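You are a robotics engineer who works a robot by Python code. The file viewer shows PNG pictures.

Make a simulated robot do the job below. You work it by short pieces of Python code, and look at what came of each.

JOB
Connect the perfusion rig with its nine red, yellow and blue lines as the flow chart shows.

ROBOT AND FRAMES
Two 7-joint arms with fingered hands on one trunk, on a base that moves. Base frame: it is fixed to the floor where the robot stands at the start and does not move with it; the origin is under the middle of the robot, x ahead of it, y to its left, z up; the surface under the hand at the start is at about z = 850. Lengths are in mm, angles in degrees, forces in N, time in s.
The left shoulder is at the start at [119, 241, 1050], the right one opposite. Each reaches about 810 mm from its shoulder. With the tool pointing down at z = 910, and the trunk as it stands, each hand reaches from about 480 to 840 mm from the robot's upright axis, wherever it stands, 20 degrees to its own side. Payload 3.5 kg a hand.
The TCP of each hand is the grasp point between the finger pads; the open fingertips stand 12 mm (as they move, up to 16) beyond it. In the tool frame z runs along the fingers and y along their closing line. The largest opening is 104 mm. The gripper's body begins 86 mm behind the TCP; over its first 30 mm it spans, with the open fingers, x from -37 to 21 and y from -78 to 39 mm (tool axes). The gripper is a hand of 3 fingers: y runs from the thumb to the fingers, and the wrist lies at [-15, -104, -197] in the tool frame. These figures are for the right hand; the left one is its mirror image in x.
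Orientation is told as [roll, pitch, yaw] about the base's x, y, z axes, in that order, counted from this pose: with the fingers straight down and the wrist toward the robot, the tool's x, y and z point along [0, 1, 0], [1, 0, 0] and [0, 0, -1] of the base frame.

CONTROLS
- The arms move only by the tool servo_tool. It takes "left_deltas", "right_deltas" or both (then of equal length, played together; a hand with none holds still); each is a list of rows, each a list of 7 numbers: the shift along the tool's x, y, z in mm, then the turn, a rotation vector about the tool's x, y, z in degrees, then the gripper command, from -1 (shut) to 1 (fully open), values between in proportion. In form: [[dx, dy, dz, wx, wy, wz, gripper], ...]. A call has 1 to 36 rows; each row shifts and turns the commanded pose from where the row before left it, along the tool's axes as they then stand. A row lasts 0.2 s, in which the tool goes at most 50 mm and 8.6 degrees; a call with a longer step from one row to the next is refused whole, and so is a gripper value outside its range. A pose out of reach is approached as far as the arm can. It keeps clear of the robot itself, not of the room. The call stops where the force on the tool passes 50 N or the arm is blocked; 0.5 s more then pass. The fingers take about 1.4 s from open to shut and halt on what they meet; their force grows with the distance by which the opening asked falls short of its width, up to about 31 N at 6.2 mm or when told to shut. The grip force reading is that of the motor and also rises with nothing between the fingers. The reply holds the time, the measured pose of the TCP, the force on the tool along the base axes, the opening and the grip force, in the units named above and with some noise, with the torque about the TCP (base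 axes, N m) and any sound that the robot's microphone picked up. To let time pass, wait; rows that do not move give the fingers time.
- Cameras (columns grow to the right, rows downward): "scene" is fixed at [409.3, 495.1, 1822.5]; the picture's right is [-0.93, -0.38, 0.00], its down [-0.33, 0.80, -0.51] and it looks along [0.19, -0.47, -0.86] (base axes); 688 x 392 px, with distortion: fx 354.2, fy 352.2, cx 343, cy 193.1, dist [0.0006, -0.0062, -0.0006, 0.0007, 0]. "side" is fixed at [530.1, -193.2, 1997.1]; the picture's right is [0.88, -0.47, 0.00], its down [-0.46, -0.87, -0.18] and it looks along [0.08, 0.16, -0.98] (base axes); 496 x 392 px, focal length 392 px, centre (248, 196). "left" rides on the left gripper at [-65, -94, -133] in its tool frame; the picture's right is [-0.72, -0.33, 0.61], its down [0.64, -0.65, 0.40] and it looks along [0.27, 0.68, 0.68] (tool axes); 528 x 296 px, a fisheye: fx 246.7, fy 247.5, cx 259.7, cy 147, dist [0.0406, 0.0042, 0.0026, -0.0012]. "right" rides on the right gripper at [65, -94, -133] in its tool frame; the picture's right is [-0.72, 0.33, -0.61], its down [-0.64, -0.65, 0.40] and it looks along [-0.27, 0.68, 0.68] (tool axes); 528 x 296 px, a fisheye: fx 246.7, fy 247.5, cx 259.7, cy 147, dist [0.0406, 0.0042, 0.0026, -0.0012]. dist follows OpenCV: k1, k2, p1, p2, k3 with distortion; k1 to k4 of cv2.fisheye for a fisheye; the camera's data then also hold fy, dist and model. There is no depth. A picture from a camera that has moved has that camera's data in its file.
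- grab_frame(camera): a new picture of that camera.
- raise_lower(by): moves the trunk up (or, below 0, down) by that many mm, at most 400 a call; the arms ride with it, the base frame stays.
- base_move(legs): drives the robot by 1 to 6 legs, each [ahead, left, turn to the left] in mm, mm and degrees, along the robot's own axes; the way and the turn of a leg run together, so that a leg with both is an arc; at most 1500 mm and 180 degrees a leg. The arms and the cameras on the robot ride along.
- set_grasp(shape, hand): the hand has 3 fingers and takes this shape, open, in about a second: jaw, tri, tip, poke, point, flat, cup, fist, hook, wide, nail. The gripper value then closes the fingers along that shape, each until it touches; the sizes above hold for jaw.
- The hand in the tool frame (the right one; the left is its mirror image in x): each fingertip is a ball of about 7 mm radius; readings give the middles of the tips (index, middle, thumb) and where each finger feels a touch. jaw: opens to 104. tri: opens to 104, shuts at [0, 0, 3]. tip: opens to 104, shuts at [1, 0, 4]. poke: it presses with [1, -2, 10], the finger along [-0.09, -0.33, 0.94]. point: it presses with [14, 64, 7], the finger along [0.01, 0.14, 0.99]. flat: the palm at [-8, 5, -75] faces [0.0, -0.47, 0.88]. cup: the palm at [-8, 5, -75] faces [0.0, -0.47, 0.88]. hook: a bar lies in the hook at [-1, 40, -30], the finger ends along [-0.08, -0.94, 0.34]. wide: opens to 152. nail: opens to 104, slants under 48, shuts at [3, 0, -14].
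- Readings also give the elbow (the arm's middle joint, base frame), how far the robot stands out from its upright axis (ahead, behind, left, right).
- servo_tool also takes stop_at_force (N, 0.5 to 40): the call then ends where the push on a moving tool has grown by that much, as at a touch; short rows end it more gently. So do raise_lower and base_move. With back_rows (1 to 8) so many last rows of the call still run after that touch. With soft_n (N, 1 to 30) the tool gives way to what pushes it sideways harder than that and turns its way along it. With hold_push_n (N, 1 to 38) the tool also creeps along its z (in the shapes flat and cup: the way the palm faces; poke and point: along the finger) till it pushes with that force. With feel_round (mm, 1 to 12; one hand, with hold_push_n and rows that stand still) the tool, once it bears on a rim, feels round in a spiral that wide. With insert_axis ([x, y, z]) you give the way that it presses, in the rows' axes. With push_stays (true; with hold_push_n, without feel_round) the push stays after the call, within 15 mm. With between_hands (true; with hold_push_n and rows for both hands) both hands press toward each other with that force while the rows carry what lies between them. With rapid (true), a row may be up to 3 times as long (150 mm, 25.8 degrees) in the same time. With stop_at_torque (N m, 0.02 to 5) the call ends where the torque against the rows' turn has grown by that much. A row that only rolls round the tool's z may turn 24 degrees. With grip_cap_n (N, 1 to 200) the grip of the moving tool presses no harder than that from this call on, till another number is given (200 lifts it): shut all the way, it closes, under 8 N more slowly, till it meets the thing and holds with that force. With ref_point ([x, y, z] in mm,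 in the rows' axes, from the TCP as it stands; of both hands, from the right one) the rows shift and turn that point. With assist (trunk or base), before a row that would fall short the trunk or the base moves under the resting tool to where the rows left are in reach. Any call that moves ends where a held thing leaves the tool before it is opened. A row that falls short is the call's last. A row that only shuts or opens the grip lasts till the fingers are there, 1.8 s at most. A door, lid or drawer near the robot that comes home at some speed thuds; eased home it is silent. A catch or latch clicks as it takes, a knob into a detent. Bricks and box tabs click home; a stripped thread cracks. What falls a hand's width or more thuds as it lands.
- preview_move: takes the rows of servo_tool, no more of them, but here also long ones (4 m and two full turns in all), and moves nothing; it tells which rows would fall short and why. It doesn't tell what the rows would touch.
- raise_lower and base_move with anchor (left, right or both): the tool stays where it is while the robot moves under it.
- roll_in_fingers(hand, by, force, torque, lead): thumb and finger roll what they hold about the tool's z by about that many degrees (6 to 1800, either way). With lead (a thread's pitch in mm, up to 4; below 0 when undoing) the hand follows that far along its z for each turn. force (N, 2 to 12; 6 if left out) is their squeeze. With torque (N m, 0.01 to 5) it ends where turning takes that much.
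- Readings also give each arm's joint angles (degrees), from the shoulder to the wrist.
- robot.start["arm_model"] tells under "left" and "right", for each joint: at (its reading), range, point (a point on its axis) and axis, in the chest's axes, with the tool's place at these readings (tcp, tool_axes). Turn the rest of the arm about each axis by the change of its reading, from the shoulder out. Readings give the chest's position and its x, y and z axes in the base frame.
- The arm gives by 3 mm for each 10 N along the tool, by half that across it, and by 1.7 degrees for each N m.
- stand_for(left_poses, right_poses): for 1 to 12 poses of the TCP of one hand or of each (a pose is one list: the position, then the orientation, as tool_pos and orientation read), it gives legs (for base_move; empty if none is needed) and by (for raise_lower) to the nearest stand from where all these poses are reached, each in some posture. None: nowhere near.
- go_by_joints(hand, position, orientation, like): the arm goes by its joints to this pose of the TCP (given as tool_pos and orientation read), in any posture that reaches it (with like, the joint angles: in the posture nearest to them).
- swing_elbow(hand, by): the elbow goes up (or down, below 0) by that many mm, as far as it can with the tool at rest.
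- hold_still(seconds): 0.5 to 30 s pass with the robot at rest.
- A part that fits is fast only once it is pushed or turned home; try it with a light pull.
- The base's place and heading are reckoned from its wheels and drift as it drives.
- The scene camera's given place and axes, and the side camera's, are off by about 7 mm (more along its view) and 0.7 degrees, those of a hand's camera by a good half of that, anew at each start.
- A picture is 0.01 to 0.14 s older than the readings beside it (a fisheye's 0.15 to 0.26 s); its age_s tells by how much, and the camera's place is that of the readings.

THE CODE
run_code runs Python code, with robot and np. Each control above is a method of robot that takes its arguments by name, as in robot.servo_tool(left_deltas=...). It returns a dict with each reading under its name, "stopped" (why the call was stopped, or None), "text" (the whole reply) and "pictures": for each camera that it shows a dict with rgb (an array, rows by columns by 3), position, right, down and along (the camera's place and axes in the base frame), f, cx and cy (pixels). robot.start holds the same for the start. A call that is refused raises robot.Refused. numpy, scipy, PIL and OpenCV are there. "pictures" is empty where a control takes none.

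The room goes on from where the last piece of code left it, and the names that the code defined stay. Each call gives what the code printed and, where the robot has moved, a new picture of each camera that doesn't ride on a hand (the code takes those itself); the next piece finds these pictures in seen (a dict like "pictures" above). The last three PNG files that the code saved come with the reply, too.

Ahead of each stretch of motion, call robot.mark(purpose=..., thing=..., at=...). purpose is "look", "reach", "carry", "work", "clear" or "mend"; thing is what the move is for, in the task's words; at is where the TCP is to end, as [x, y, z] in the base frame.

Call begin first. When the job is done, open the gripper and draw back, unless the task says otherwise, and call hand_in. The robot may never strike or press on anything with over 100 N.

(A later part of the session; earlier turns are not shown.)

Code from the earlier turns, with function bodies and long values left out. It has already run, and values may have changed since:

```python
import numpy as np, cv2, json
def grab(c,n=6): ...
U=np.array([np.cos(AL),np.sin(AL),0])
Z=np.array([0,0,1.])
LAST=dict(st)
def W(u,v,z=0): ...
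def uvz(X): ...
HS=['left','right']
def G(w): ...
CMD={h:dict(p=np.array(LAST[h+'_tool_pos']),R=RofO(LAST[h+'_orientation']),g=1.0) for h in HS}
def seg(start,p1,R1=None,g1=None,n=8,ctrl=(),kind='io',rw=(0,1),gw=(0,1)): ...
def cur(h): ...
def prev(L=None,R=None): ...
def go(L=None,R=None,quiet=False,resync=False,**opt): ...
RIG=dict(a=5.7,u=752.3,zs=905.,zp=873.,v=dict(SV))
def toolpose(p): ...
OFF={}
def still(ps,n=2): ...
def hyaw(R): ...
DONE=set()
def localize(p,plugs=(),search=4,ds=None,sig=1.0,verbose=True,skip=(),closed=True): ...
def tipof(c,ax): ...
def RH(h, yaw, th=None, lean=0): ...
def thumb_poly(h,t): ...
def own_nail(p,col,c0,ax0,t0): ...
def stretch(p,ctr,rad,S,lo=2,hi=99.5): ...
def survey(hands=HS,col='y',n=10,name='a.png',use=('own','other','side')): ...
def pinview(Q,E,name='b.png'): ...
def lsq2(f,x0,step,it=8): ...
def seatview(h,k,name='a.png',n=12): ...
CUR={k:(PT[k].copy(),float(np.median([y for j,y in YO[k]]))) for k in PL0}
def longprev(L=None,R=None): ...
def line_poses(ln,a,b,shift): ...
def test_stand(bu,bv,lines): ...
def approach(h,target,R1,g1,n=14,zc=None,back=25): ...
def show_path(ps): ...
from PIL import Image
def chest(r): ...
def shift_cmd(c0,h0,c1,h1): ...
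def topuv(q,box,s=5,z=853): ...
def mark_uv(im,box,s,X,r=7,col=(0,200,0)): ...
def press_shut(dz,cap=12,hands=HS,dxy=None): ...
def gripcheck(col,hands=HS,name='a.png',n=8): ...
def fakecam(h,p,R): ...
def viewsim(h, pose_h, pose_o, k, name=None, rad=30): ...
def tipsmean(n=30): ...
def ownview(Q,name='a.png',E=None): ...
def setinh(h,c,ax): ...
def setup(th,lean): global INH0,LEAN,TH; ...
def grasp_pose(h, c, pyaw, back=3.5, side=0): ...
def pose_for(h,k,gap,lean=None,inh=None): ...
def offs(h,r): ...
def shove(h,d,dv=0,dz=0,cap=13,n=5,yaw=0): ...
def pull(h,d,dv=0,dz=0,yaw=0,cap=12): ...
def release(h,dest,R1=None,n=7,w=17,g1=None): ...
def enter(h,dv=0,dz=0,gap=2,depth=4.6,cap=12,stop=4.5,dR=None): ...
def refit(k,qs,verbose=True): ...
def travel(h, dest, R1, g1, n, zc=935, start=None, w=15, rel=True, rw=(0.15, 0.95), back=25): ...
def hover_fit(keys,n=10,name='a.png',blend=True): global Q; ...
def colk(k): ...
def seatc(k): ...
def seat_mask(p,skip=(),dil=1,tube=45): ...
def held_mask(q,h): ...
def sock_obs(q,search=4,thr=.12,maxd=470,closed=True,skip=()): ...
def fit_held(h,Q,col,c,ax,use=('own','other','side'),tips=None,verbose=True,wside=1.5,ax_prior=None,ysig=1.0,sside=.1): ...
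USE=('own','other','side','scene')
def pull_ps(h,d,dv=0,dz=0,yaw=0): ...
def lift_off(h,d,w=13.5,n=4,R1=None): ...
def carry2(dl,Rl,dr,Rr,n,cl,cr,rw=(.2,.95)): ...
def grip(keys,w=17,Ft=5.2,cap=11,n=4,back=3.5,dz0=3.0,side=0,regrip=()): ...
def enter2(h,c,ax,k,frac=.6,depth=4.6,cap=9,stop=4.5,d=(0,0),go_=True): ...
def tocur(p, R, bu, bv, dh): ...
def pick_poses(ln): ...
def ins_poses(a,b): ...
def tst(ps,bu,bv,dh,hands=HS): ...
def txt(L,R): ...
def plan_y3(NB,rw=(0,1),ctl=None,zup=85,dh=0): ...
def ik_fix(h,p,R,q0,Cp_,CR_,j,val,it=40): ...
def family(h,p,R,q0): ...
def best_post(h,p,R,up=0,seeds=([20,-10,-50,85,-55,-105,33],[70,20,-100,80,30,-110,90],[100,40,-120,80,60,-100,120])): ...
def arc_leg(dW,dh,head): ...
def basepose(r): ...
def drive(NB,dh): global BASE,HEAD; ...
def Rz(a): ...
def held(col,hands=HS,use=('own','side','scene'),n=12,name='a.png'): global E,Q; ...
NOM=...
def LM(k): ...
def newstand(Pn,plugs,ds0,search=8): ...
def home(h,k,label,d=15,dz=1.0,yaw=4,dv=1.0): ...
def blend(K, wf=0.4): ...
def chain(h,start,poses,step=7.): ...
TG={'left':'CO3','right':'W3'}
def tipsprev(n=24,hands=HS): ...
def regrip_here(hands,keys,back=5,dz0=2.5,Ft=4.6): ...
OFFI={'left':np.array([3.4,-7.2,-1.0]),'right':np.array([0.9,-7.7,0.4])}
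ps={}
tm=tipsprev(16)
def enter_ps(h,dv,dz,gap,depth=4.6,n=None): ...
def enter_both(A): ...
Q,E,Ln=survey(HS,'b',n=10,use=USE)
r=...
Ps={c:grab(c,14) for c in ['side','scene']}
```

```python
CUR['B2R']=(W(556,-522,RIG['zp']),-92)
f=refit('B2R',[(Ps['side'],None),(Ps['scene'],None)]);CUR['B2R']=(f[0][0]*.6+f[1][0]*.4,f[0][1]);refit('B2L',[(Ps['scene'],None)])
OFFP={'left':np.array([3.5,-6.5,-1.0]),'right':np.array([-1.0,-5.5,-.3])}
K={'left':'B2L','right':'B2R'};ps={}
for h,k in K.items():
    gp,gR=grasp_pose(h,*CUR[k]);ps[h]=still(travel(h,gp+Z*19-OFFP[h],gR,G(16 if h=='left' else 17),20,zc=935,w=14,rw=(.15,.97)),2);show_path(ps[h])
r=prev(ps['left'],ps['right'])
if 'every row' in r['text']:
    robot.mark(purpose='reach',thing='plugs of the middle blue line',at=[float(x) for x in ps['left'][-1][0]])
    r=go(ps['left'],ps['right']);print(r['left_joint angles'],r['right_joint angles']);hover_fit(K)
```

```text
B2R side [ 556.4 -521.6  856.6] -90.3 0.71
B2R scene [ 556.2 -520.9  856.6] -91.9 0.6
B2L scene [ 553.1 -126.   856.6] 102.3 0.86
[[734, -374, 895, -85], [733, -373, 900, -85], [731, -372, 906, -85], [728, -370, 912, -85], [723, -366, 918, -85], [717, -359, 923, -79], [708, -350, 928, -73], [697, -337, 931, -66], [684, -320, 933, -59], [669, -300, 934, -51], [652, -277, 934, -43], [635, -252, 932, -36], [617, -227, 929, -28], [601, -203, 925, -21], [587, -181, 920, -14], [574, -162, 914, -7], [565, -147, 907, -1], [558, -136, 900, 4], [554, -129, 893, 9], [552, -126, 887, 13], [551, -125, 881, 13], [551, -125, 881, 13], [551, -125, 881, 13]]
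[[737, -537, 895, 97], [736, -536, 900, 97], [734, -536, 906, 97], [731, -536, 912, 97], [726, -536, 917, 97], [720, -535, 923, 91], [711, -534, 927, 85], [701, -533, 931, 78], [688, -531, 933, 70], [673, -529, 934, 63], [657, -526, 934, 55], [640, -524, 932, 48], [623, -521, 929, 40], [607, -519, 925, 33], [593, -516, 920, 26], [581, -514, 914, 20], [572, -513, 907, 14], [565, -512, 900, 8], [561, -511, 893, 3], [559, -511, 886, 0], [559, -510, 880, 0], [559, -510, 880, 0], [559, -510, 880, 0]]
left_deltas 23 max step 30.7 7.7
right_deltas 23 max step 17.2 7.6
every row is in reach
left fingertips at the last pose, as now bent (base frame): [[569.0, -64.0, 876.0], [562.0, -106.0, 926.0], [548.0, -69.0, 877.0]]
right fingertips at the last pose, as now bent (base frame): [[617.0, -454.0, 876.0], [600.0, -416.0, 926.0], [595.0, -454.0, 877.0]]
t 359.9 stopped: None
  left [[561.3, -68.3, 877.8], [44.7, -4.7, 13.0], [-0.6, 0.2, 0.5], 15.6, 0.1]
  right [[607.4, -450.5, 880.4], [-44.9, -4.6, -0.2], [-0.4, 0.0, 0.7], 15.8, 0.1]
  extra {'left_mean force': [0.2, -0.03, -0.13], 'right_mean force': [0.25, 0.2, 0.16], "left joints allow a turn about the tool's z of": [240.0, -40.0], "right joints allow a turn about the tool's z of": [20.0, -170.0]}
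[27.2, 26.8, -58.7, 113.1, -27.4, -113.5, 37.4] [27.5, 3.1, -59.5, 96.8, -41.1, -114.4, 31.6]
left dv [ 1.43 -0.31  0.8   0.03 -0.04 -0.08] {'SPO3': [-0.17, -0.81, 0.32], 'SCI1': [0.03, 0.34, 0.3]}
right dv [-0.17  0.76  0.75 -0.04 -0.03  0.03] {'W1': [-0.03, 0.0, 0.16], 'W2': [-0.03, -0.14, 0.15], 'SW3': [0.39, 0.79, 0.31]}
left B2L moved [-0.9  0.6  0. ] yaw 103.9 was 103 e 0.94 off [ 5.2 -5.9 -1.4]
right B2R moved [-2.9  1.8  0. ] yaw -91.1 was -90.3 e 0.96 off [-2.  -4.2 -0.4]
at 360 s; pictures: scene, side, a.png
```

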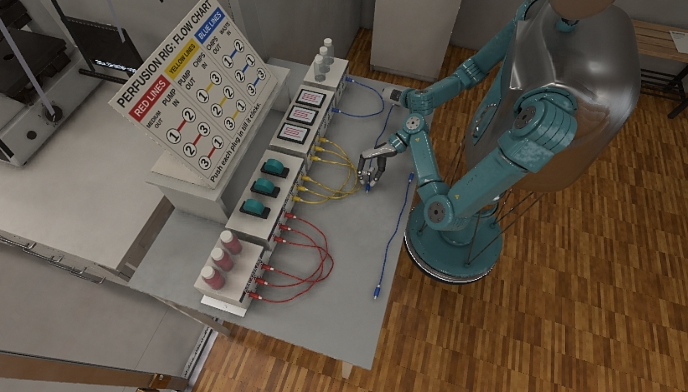

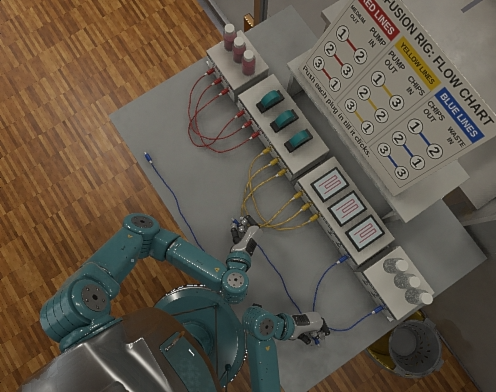

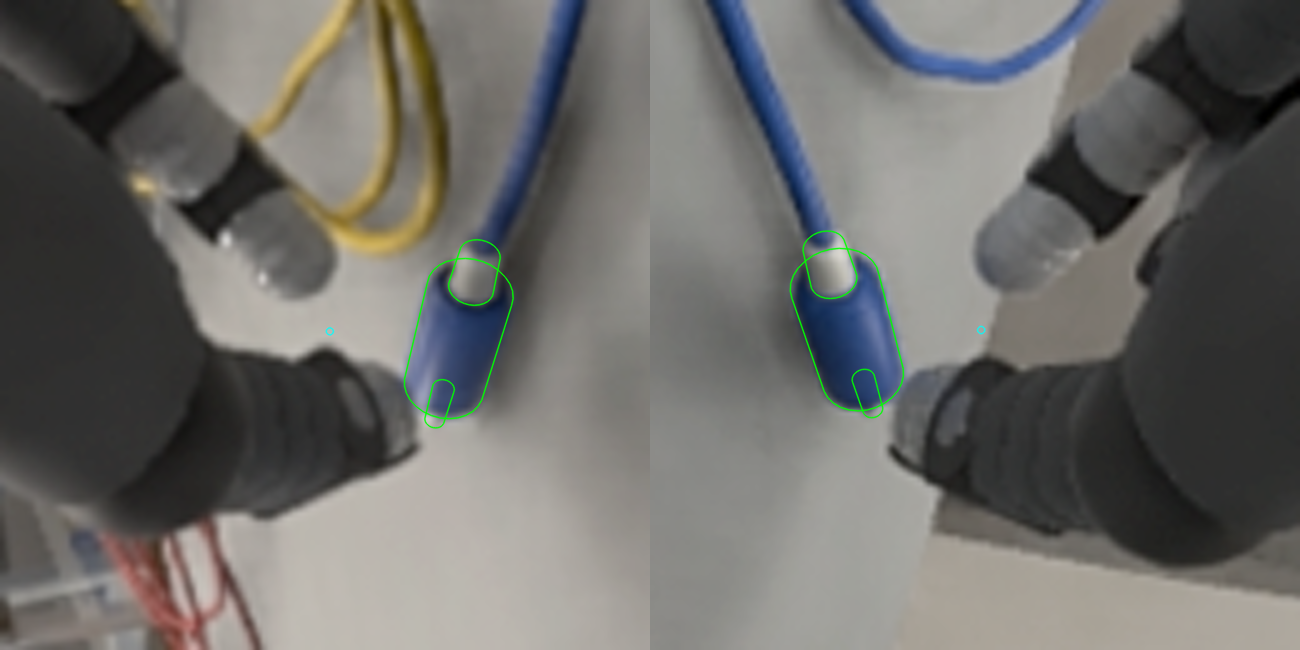

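```python
blend(K,.5)
robot.mark(purpose='reach',thing='plugs of the middle blue line',at=[float(x) for x in CUR['B2L'][0]-OFF['left']])
r=grip(K,dz0=2.1,Ft=4.3,cap=12,back=3.8)
Q={h:localize(grab(h,10))['q'] for h in HS};ownview(Q)
```

```text
left along 0.1 across 1.1 OFF [ 5.2 -5.9 -1.4]
right along -2.9 across 1.7 OFF [-2.  -4.2  0.1]
left press 5.19 [None, None, [-0.8, -18.3, 12.7]] [[0.0, 14.6, 3.8], [9.0, -4.0, -47.5], [2.5, -14.9, 2.2]]
right press 5.23 [None, None, [0.1, -19.2, 11.7]] [[-0.2, 15.1, 4.1], [-9.2, -2.6, -46.8], [-2.5, -15.9, 2.9]]
t 363.9 None
left F [-1.04, 0.63, 4.32] [[-0.4, 9.3, 4.1], [8.2, -3.8, -54.8], [2.6, -10.3, 2.9]]
left index [-1.9 -3.3  0. ] 1.6 thumb [-3.   2.8  0.6] 2.3 sep 19.9 w 8.4 N 12.2
right F [-0.05, -0.31, 4.91] [[1.7, 9.0, 3.5], [-8.9, -3.3, -55.1], [-2.8, -12.2, 2.4]]
right index [-1.1 -4.2  1.6] 0.7 thumb [2.  4.8 2.9] 3.0 sep 21.7 w 4.4 N 11.6
left dv [ 0.59 -1.16 -0.06 -0.    0.   -0.06] {'SCI1': [-0.0, -0.12, 0.3]}
right dv [ 0.03  1.52 -0.07 -0.04  0.01  0.06] {'W1': [-0.08, 0.02, 0.15], 'W2': [0.01, -0.17, 0.14], 'SW3': [0.41, 0.75, 0.3]}
at 364 s; pictures: scene, side, a.png
```

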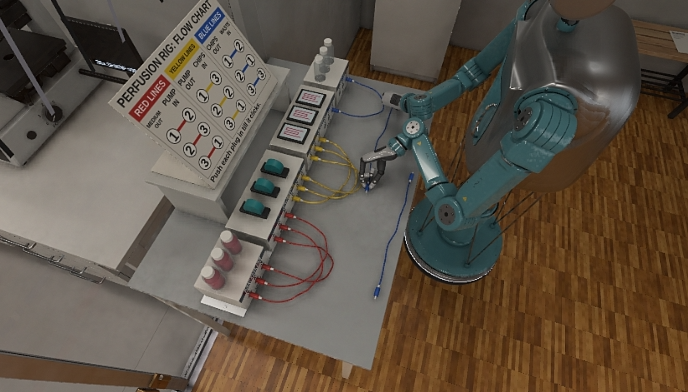

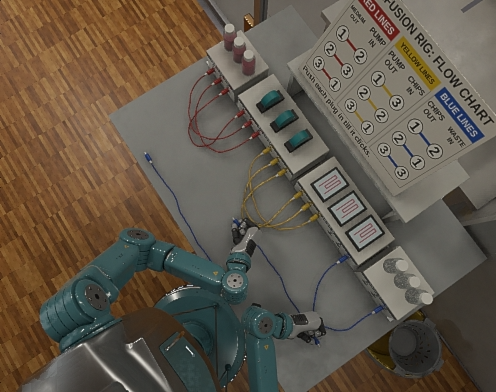

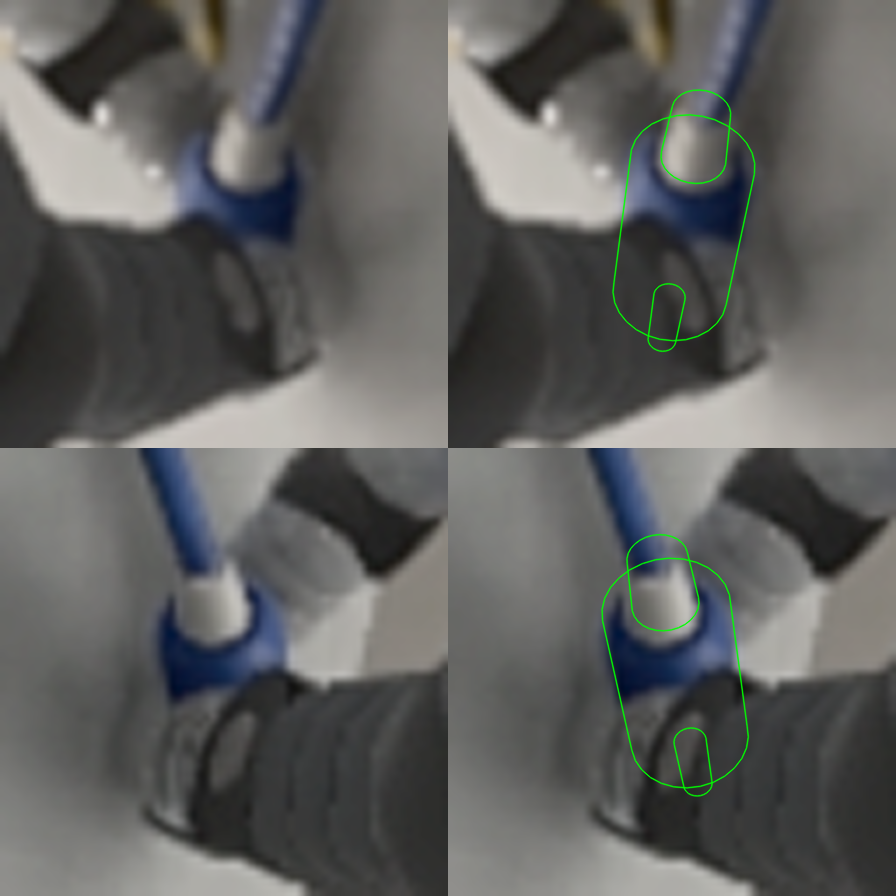

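```python
TG={'left':'CO1','right':'W2'}
INH={'left':(np.array([1.5,-.8,7.4]),NOM['left'][1]),'right':(np.array([-1.9,-.6,8.2]),NOM['right'][1])}
OFFI={'left':np.array([3.8,-7.6,-0.7]),'right':np.array([1.0,-7.4,0.4])}
d={h:pose_for(h,TG[h],7.5) for h in HS};dl,dr=d['left'][0]-OFFI['left'],d['right'][0]-OFFI['right']+W(-2,0,22)
pL,pR=cur('left')[0],cur('right')[0]
pl,pr=carry2(dl,d['left'][1],dr,d['right'][1],22,[pL+W(-3,-10,95),pL+W(50,-50,112),W(715,-290,975),dl+W(-8,0,45)],[pR+W(0,8,95),pR+W(55,12,112),W(715,-505,975),dr+W(-8,0,35)],rw=(.1,.88))
if txt(pl,pr)=='ok':
    robot.mark(purpose='carry',thing='blue line to CHIPS OUT 1 and WASTE IN 2',at=[float(x) for x in dl])
    r=go(pl,pr,grip_cap_n=12)
    for h in HS: offs(h,r)
    tm=tipsprev(16)
    for h in HS: LAST[h+'_fingertips']=tm[h].tolist()
    Q,E,Ln=survey(HS,'b',n=14,use=USE);pinview(Q,E);ownview(Q,'c.png')
```

```text
[[549, -126, 872, 14], [550, -129, 885, 14], [552, -132, 898, 14], [556, -137, 910, 10], [563, -144, 923, 4], [572, -153, 934, -2], [583, -165, 943, -8], [597, -178, 950, -15], [613, -193, 956, -22], [630, -209, 959, -29], [646, -225, 960, -37], [662, -241, 959, -44], [676, -255, 956, -51], [688, -266, 951, -58], [697, -276, 946, -65], [704, -283, 939, -71], [709, -288, 931, -77], [712, -290, 923, -83], [714, -292, 916, -84], [716, -293, 909, -84], [717, -293, 902, -84], [718, -293, 897, -84]]
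[[558, -510, 870, -1], [559, -509, 883, -1], [562, -508, 896, -1], [567, -507, 909, 3], [573, -505, 921, 8], [582, -504, 932, 14], [594, -504, 942, 21], [607, -503, 950, 27], [622, -502, 956, 34], [637, -502, 959, 42], [653, -502, 962, 49], [667, -501, 962, 56], [680, -501, 961, 63], [691, -500, 958, 70], [699, -500, 954, 77], [705, -499, 949, 83], [710, -499, 944, 89], [712, -498, 938, 95], [714, -498, 932, 96], [716, -498, 927, 96], [717, -498, 922, 96], [718, -498, 918, 96]]
spacing [383, 380, 375, 369, 361, 351, 339, 324, 309, 292, 276, 260, 246, 234, 224, 216, 211, 208, 206, 205, 205, 205]
apex u [510, 505, 501, 498, 496, 496, 498, 502, 508, 516, 524, 533, 541, 548, 554, 558, 562, 564, 565, 566, 567, 568]
left_deltas 24 max step 23.3 7.3
right_deltas 24 max step 16.0 7.2
every row is in reach
left fingertips at the last pose, as now bent (base frame): [[747.0, -229.0, 894.0], [710.0, -215.0, 942.0], [746.0, -208.0, 895.0]]
right fingertips at the last pose, as now bent (base frame): [[764.0, -412.0, 916.0], [731.0, -432.0, 963.0], [768.0, -433.0, 918.0]]
t 368.8 stopped: None
  left [[744.5, -219.6, 896.5], [45.4, -4.4, -84.0], [-0.5, 0.4, 0.1], 9.6, 5.3]
  right [[762.6, -421.3, 918.8], [-45.5, -4.8, 96.1], [0.5, -0.2, -0.2], 3.0, 5.6]
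  extra {'left_mean force': [0.41, 0.33, -0.49], 'left_touch': [[-1.9, 5.2, 4.8], None, [0.2, -6.1, 4.8]], 'right_mean force': [0.12, -0.18, -0.35], 'right_touch': [[1.9, 3.2, 4.5], None, [-0.5, -7.7, 5.3]], "left joints allow a turn about the tool's z of": [220.0, -60.0], "right joints allow a turn about the tool's z of": [70.0, -220.0]}
left index [-0.7 -4.3  1.9] 2.2 thumb [-0.3  5.2  1.5] 0.9 sep 20.9 w 9.6 N 5.3
right index [ 0.2 -5.8  1. ] 1.3 thumb [0.8 4.2 2.3] 1.8 sep 21.1 w 3.0 N 5.6
left 15 [[-1.44, 10.48, 3.11], [7.38, -1.43, -57.83], [0.57, -10.48, 3.17]] sd 0.31 last [[-1.2, 9.5, 2.9], [7.8, -2.0, -58.1], [0.5, -11.3, 3.3]]
right 16 [[1.75, 10.01, 2.38], [-8.1, -1.41, -59.52], [-1.38, -10.86, 1.54]] sd 0.42 last [[1.7, 9.0, 3.5], [-9.0, -2.2, -58.5], [-1.3, -11.9, 3.0]]
left dv [ 1.14 -0.65 -0.5  -0.12 -0.    0.06] {'SCI3': [0.21, -0.37, 0.4], 'W1': [-0.01, 0.08, 0.12], 'W2': [0.01, 0.04, 0.13], 'SW3': [-0.26, -0.47, 0.3]}
right dv [ 0.22 -1.98  0.29 -0.02 -0.01 -0.03] {'CO1': [0.01, 0.04, 0.36], 'CO2': [-0.26, 0.07, 0.27], 'SCO3': [0.33, -0.22, 0.3], 'SW3': [-0.04, 0.16, 0.31]}
left rigid prediction [-7.1  0.8  0.1]
left in tool [0.6 0.3 8.2] yaw -0.6 pitch 4.8 tips above axis 3.2 along -4.1 e 0.82 ['own', 'other', 'side', 'scene'] shifts [ 0.33  0.32 -0.01  0.05 -0.11  0.04 -0.01 -0.13]
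   tip-socket CO1 [-7.3 -0.6  0.6] off [ 4.  -6.7 -0.8]
right rigid prediction [-10.4  -0.7  22.6]
right in tool [-0.4 -0.4  8.9] yaw 2.4 pitch 4.5 tips above axis 4.8 along -5.0 e 0.86 ['own', 'other', 'side', 'scene'] shifts [ 0.49 -0.23  0.1   0.07  0.04  0.23 -0.04 -0.08]
   tip-socket W2 [-11.1   0.7  22.6] off [ 0.1 -8.   0.8]
at 369 s; pictures: scene, side, a.png, b.png, c.png
```

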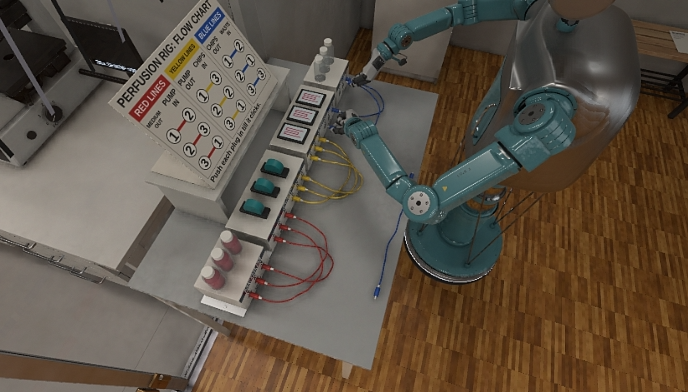

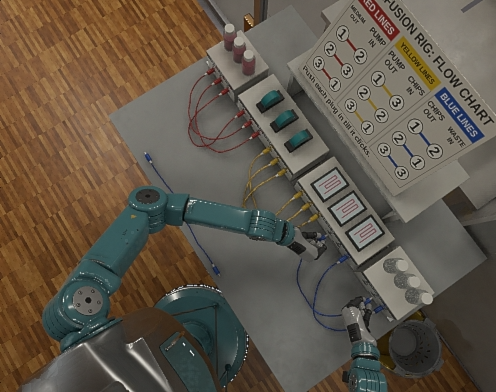

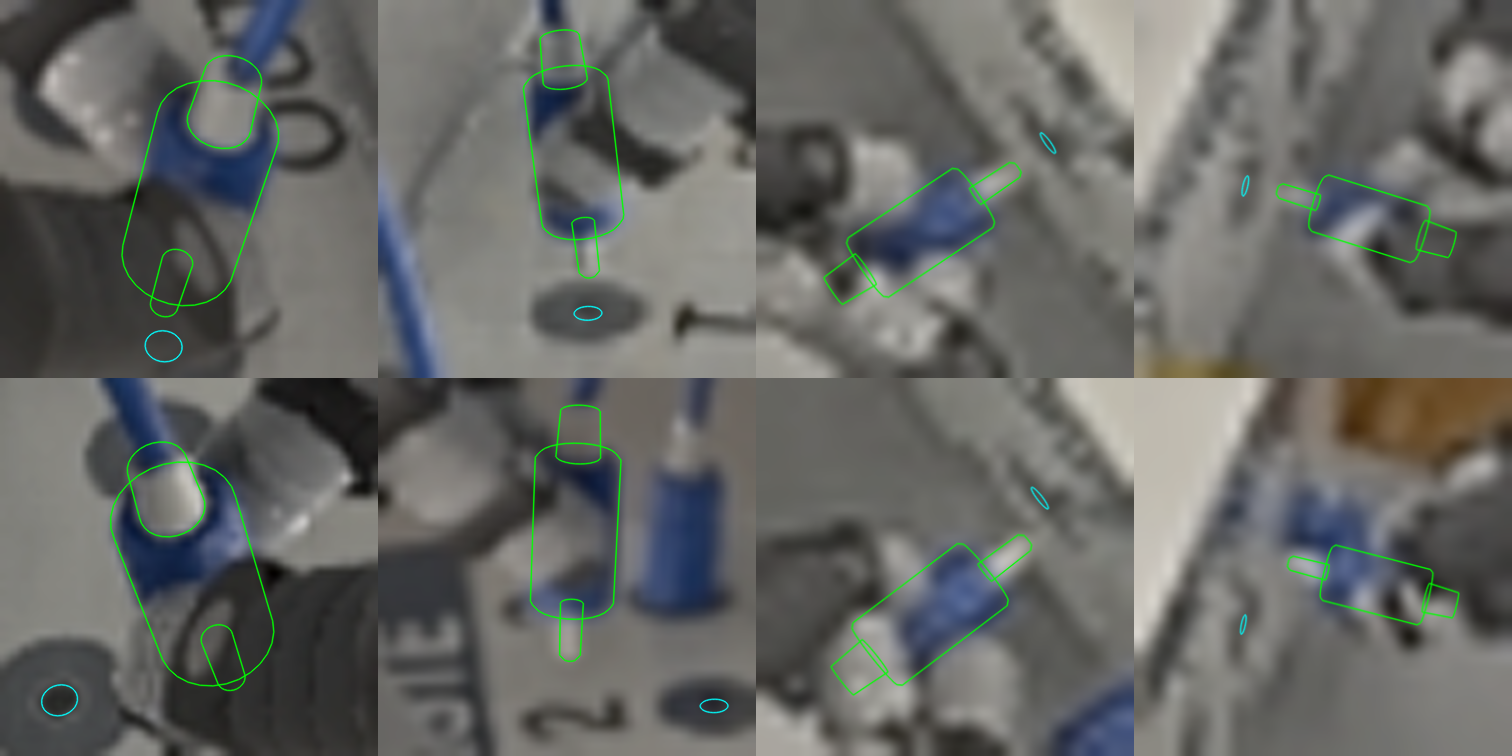

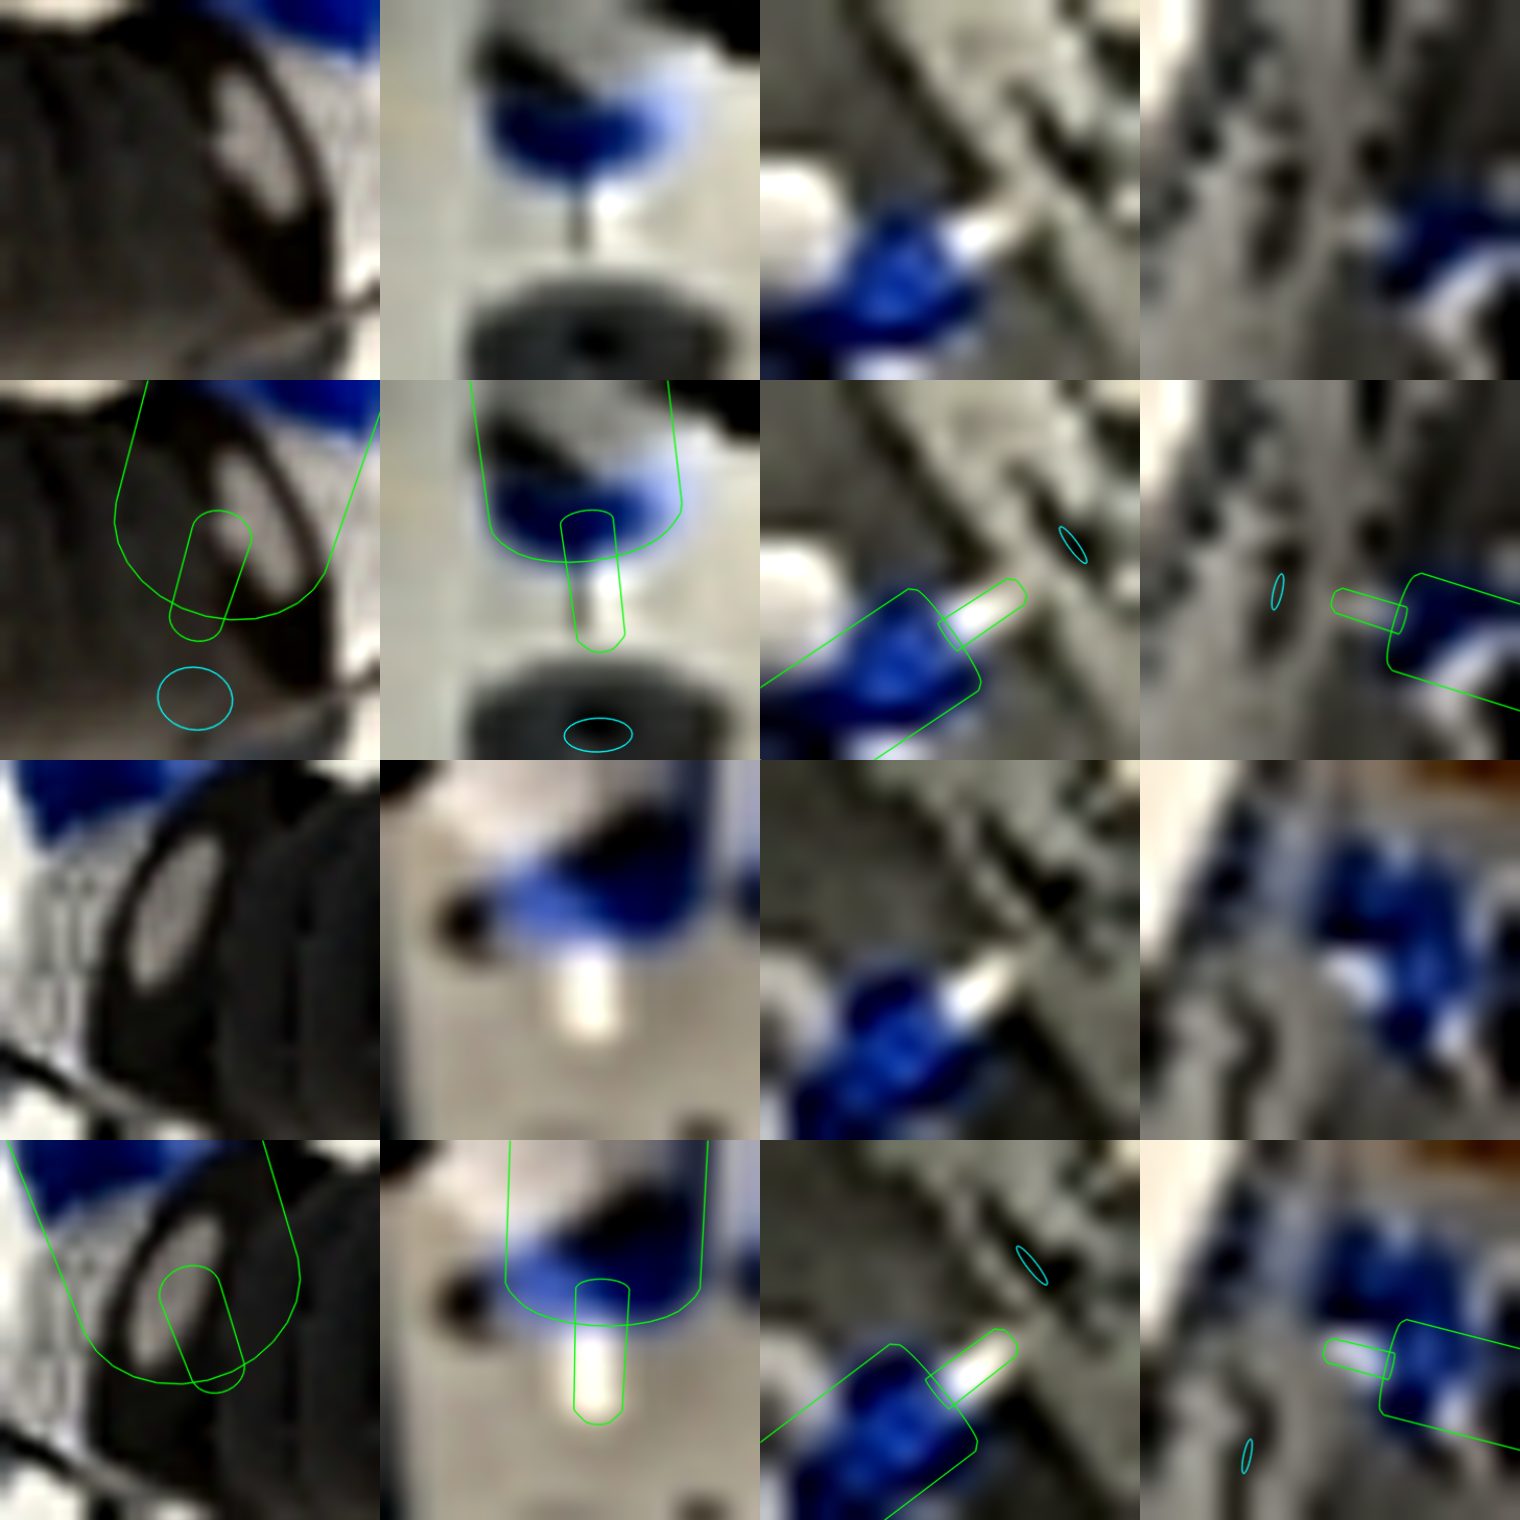

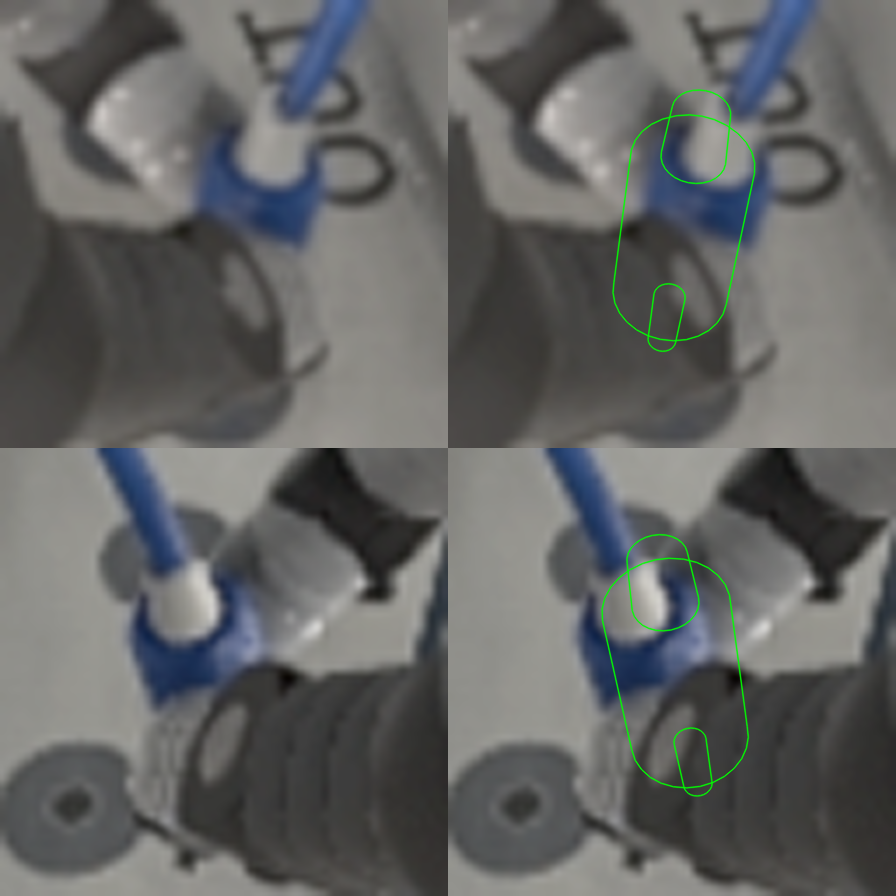

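```python
def regrip_here(hands,keys,back=4,dz0=2.5,Ft=4.6,dv={}):
    ps={}
    for h in hands:
        c,ax=E[h];o,R=toolpose(Q[h]);yaw=np.degrees(np.arctan2(ax[1],ax[0]));c1=c+W(-back,dv.get(h,0));c1[2]=RIG['zp']-0.3
        Rt=RH(h,hyaw(CMD[h]['R']),lean=LEAN);dR=Rt@CMD[h]['R'].T
        t=CMD[h]['p']+(c1-dR@(c-o)-o);ps[h]=seg(cur(h),t,Rt,None,6,[t+Z*(CMD[h]['p'][2]-t[2])*.6]);c1[2]=RIG['zp'];CUR[keys[h]]=(c1,yaw)
    robot.mark(purpose='mend',thing='plug that sits too low in the fingers',at=[float(x) for x in t])
    r=go(ps.get('left'),ps.get('right'),quiet=True,grip_cap_n=12)
    print(r['stopped'],[(h,r[h+'_wrist_force']) for h in hands])
    if r['stopped']: return r
    return grip({h:keys[h] for h in hands},dz0=dz0,Ft=Ft,cap=12,regrip=hands,back=4.6)
r=regrip_here(HS,{'left':'B2L','right':'B2R'},dv={'left':-10,'right':26})
Q={h:localize(grab(h,10))['q'] for h in HS};ownview(Q)
```

```text
None [('left', [0.0, -0.5, -0.2]), ('right', [0.5, -1.2, 0.5])]
left press 3.41 [None, None, [-1.8, -18.5, 10.8]] [[-0.7, 12.9, 4.1], [8.8, -4.2, -49.9], [0.7, -14.9, 3.3]]
right press 2.75 [None, None, [2.1, -17.3, 11.3]] [[0.3, 13.9, 3.9], [-7.7, -3.2, -49.3], [-2.2, -16.2, 2.2]]
t 375.0 None
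left F [0.72, 0.78, 3.36] [[-0.9, 9.8, 2.8], [8.6, -2.7, -55.6], [1.6, -11.2, 1.4]]
left index [-2.  -3.4  1.4] 2.7 thumb [-1.3  5.5  3.1] 2.6 sep 21.2 w 9.3 N 11.6
right F [0.18, -0.39, 4.25] [[1.7, 9.7, 5.2], [-8.7, -3.5, -54.5], [-2.2, -12.2, 3.2]]
right index [-1.1 -3.5  0.7] -0.0 thumb [0.8 5.4 1.1] 0.9 sep 22.3 w 2.9 N 11.8
left dv [-0.35 -0.75 -1.14  0.01  0.03 -0.03] {'CO1': [0.07, -0.08, 0.32]}
nothing seen
at 375 s; pictures: scene, side, a.png
```

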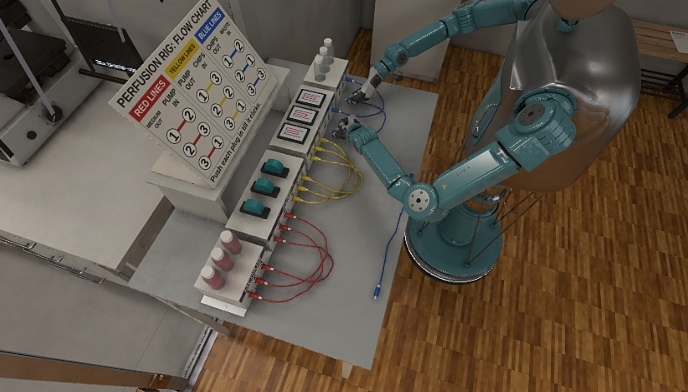

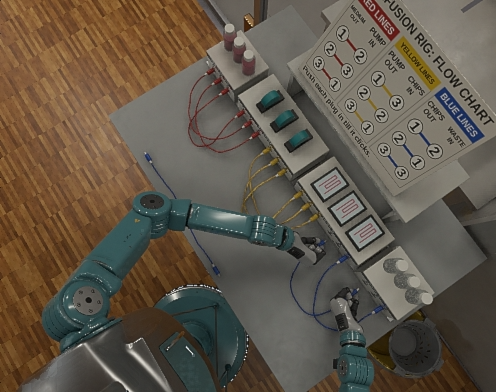

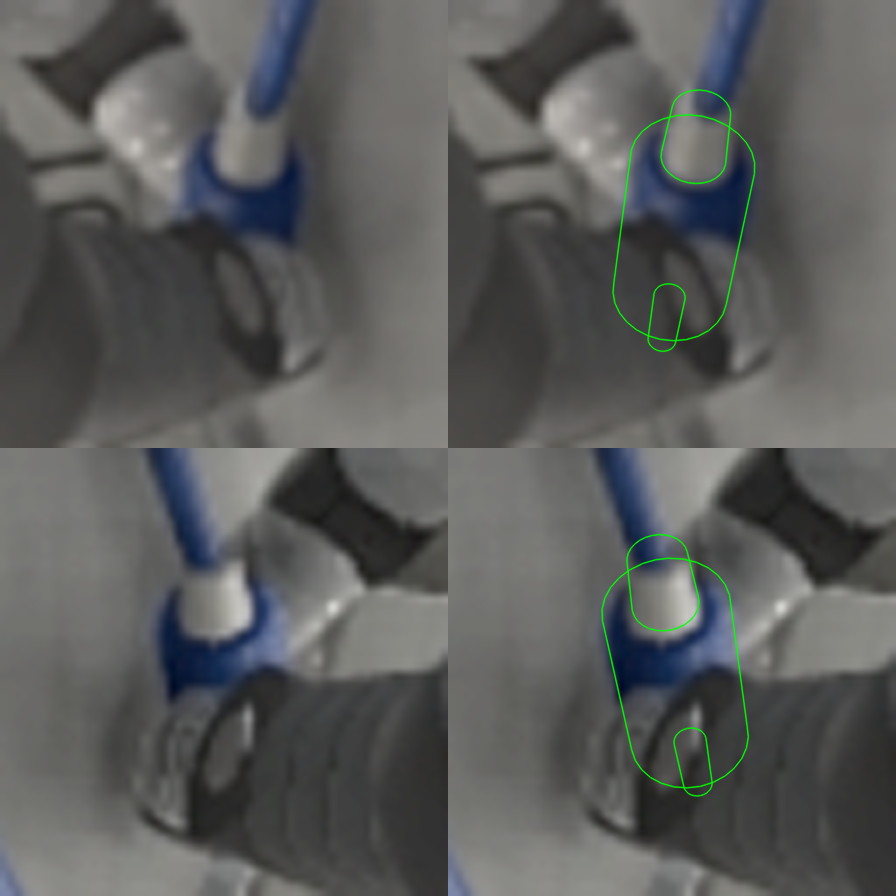

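```python
INH={'left':(np.array([1.0,-.6,7.2]),NOM['left'][1]),'right':(np.array([-1.2,-.8,7.0]),NOM['right'][1])}
OFFI={'left':np.array([4.0,-6.7,-0.8]),'right':np.array([0.3,-8.0,0.7])}
ps={}
for h in HS:
    p1,R1=pose_for(h,TG[h],6.5);t=p1-OFFI[h]+(Z*20 if h=='right' else 0);ps[h]=still(seg(cur(h),t,R1,None,7,[cur(h)[0]+Z*(25 if h=='left' else 45)]),2)
robot.mark(purpose='carry',thing='blue line to CHIPS OUT 1 and WASTE IN 2',at=[float(x) for x in ps['left'][-1][0]])
r=go(ps['left'],ps['right'],quiet=True,grip_cap_n=12);print(r['stopped'])
for h in HS: offs(h,r)
Q,E,Ln=survey(HS,'b',n=14,use=USE);pinview(Q,{'left':E['left']});ownview(Q,'c.png')
```

```text
None
left index [-1.8 -6.3  0.6] 2.2 thumb [-0.6  6.2  1.7] 1.1 sep 23.6 w 9.8 N 5.3
right index [ 0.1 -5.  -0.5] 0.1 thumb [-0.4  5.9  0.8] -0.2 sep 22.6 w 2.5 N 5.0
left dv [-0.34 -0.53 -0.29 -0.11 -0.   -0.01] {'SCI3': [0.25, -0.18, 0.39], 'W1': [-0.06, 0.03, 0.12], 'W2': [0.06, 0.05, 0.13], 'SW3': [-0.21, -0.48, 0.3]}
right dv [ 0.27 -1.09 -0.37 -0.02  0.01 -0.05] {'CO1': [0.07, 0.13, 0.33], 'CO2': [-0.33, 0.14, 0.26], 'SCO3': [0.4, -0.31, 0.3], 'SW3': [-0.08, 0.08, 0.31]}
left rigid prediction [-5.9 -1.5 -0. ]
left in tool [ 0.3 -0.1  7. ] yaw 3.7 pitch 1.9 tips above axis 2.3 along -3.1 e 0.71 ['own', 'other', 'side', 'scene'] shifts [ 0.1  -0.02  0.02 -0.02 -0.01  0.06 -0.08 -0.12]
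   tip-socket CO1 [-6.6 -0.4  0.2] off [ 4.7 -7.9 -1.1]
right rigid prediction [-7.1  0.6 20. ]
right in tool [ 0.3 -0.5  7.8] yaw -1.1 pitch -1.4 tips above axis 2.1 along -3.2 e 0.94 ['own', 'other', 'side', 'scene'] shifts [ 0.8  -0.17  0.13  0.01 -0.01  0.06 -0.08 -0.36]
   tip-socket W2 [-7.6  0.7 17.7] off [-0.4 -7.4  0.5]
at 377 s; pictures: scene, side, a.png, b.png, c.png
```

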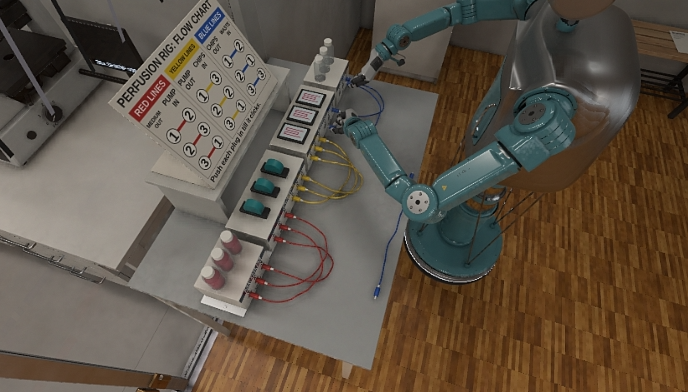

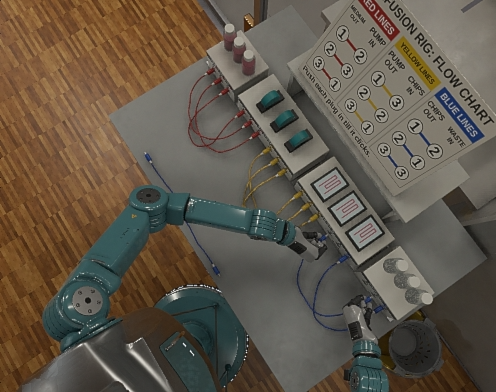

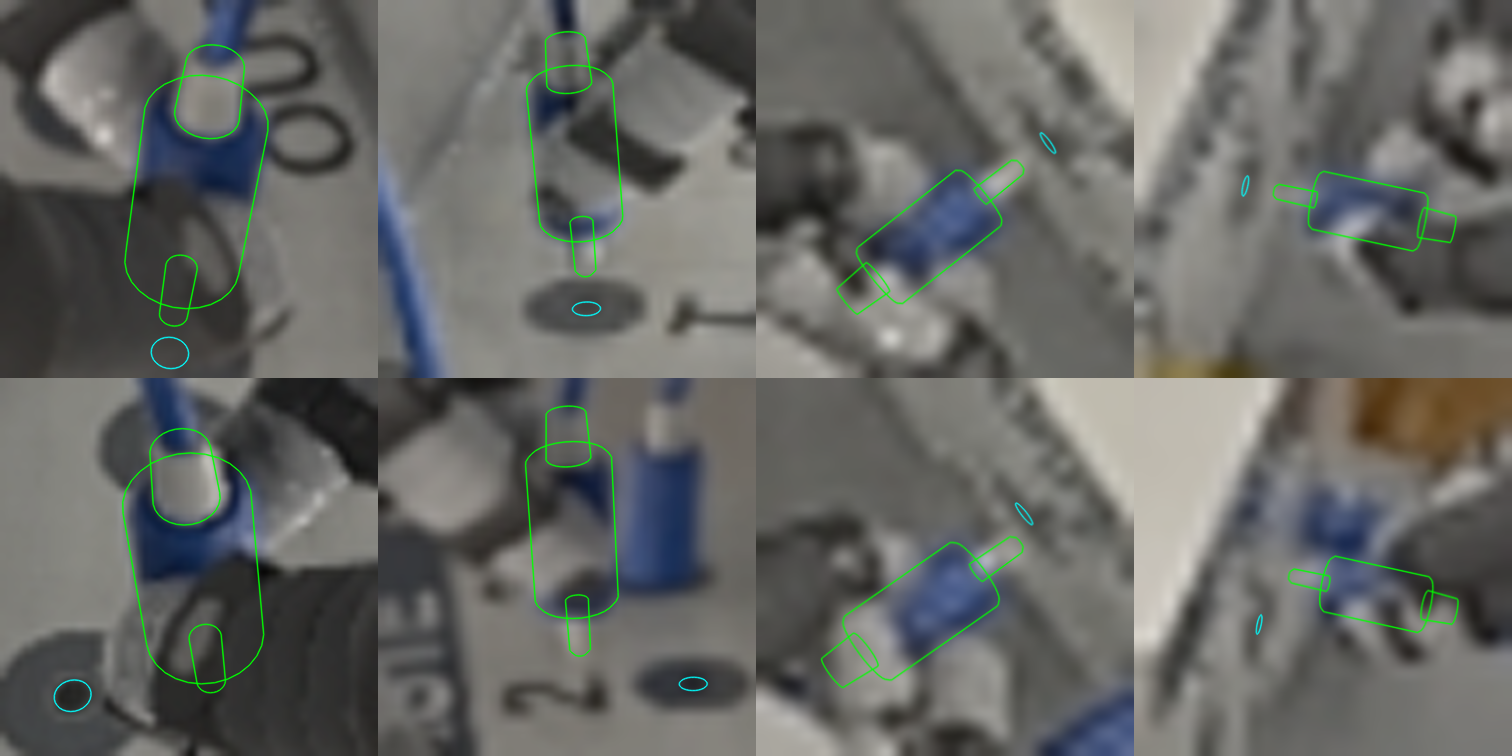

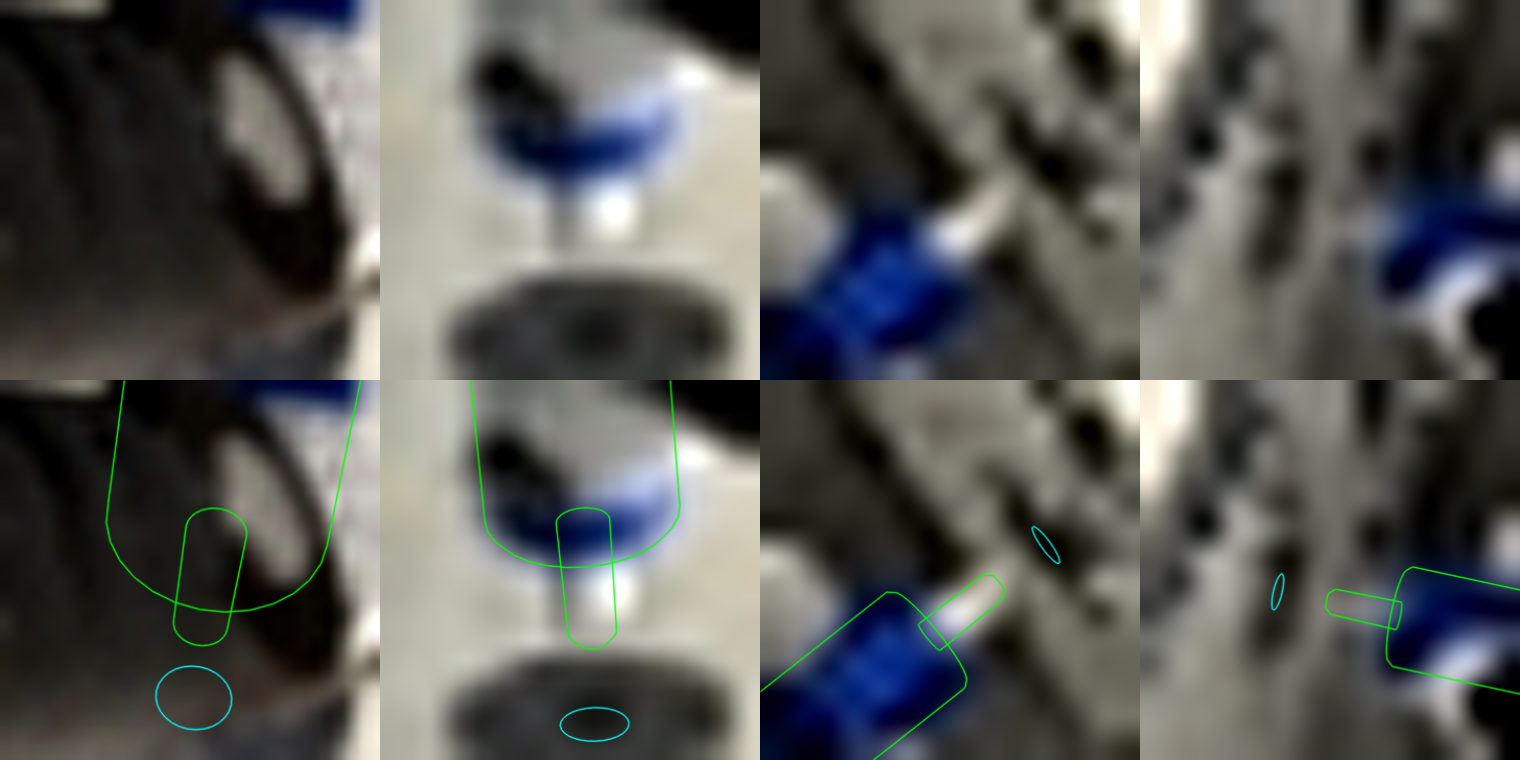

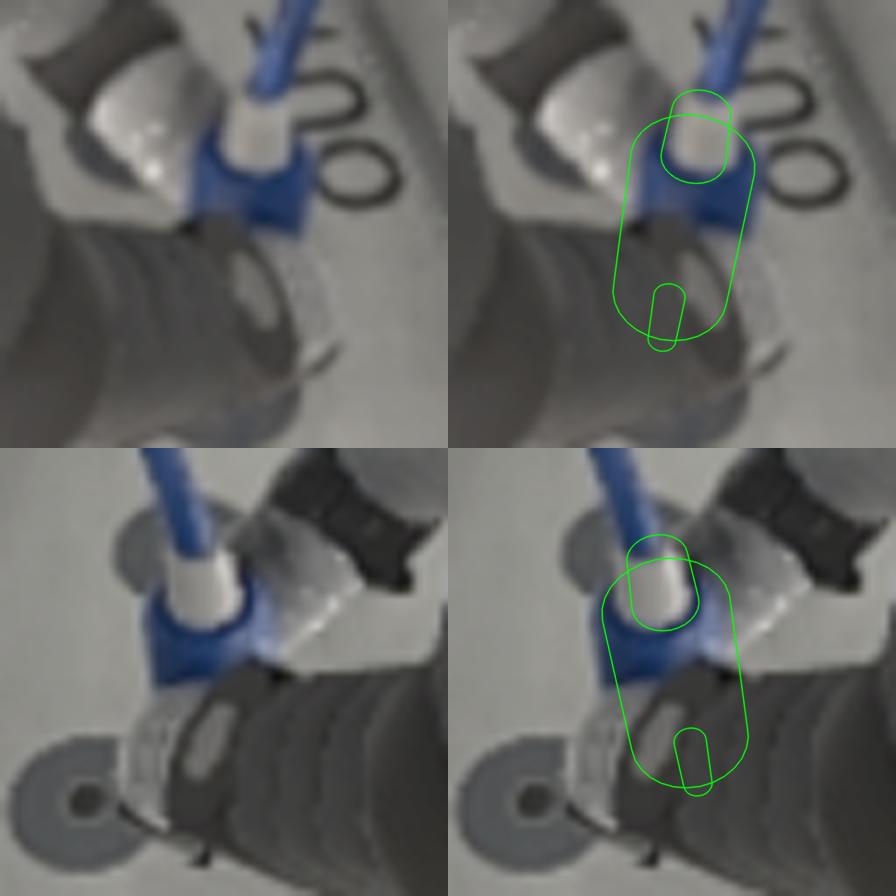

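```python
robot.mark(purpose='work',thing='blue line plug into CHIPS OUT 1',at=[float(x) for x in CMD['left']['p']+U*11])
setinh('right',*E['right'])
r=enter2('left',*E['left'],'CO1',frac=.6,cap=12,d=(0.2,-0.3))
Q,E,Ln=survey(['left'],'b',n=10,use=USE);pinview(Q,E)
```

```text
t 379.4 None
left moved [9.3 2.3 0.4] of [11.2  1.6  0.1] F [-2.7  0.6 -0.3] [[-2.3, 9.4, 2.6], [8.4, -2.1, -57.7], [1.5, -12.0, 3.6]] None
left index [-0.1 -5.   0.7] 1.0 thumb [-2.3  5.4  1.8] 2.4 sep 21.8 w 8.9 N 11.9
left dv [ 0.43 -0.34 -0.77 -0.08  0.01  0.04] {'SCI3': [0.25, -0.28, 0.44], 'W1': [-0.06, 0.04, 0.12], 'W2': [0.1, 0.05, 0.12], 'SW3': [-0.58, -0.46, 0.3]}
right dv [ 0.2  -1.19 -0.24 -0.02  0.01 -0.04] {'CO2': [-0.38, 0.25, 0.31], 'SCO3': [0.36, -0.25, 0.3], 'SW3': [-0.07, 0.09, 0.32]}
left rigid prediction [2.7 0.7 0.2]
left in tool [-0.  -0.5  6.9] yaw 1.6 pitch 2.2 tips above axis 2.5 along -2.7 e 1.09 ['own', 'other', 'side', 'scene'] shifts [ 0.26  0.78 -0.04 -0.07 -0.08  0.2  -0.18 -0.46]
   tip-socket CO1 [2.4 0.9 0.5] off [ 2.8 -7.8 -0.6]
at 379 s; pictures: scene, side, a.png, b.png
```

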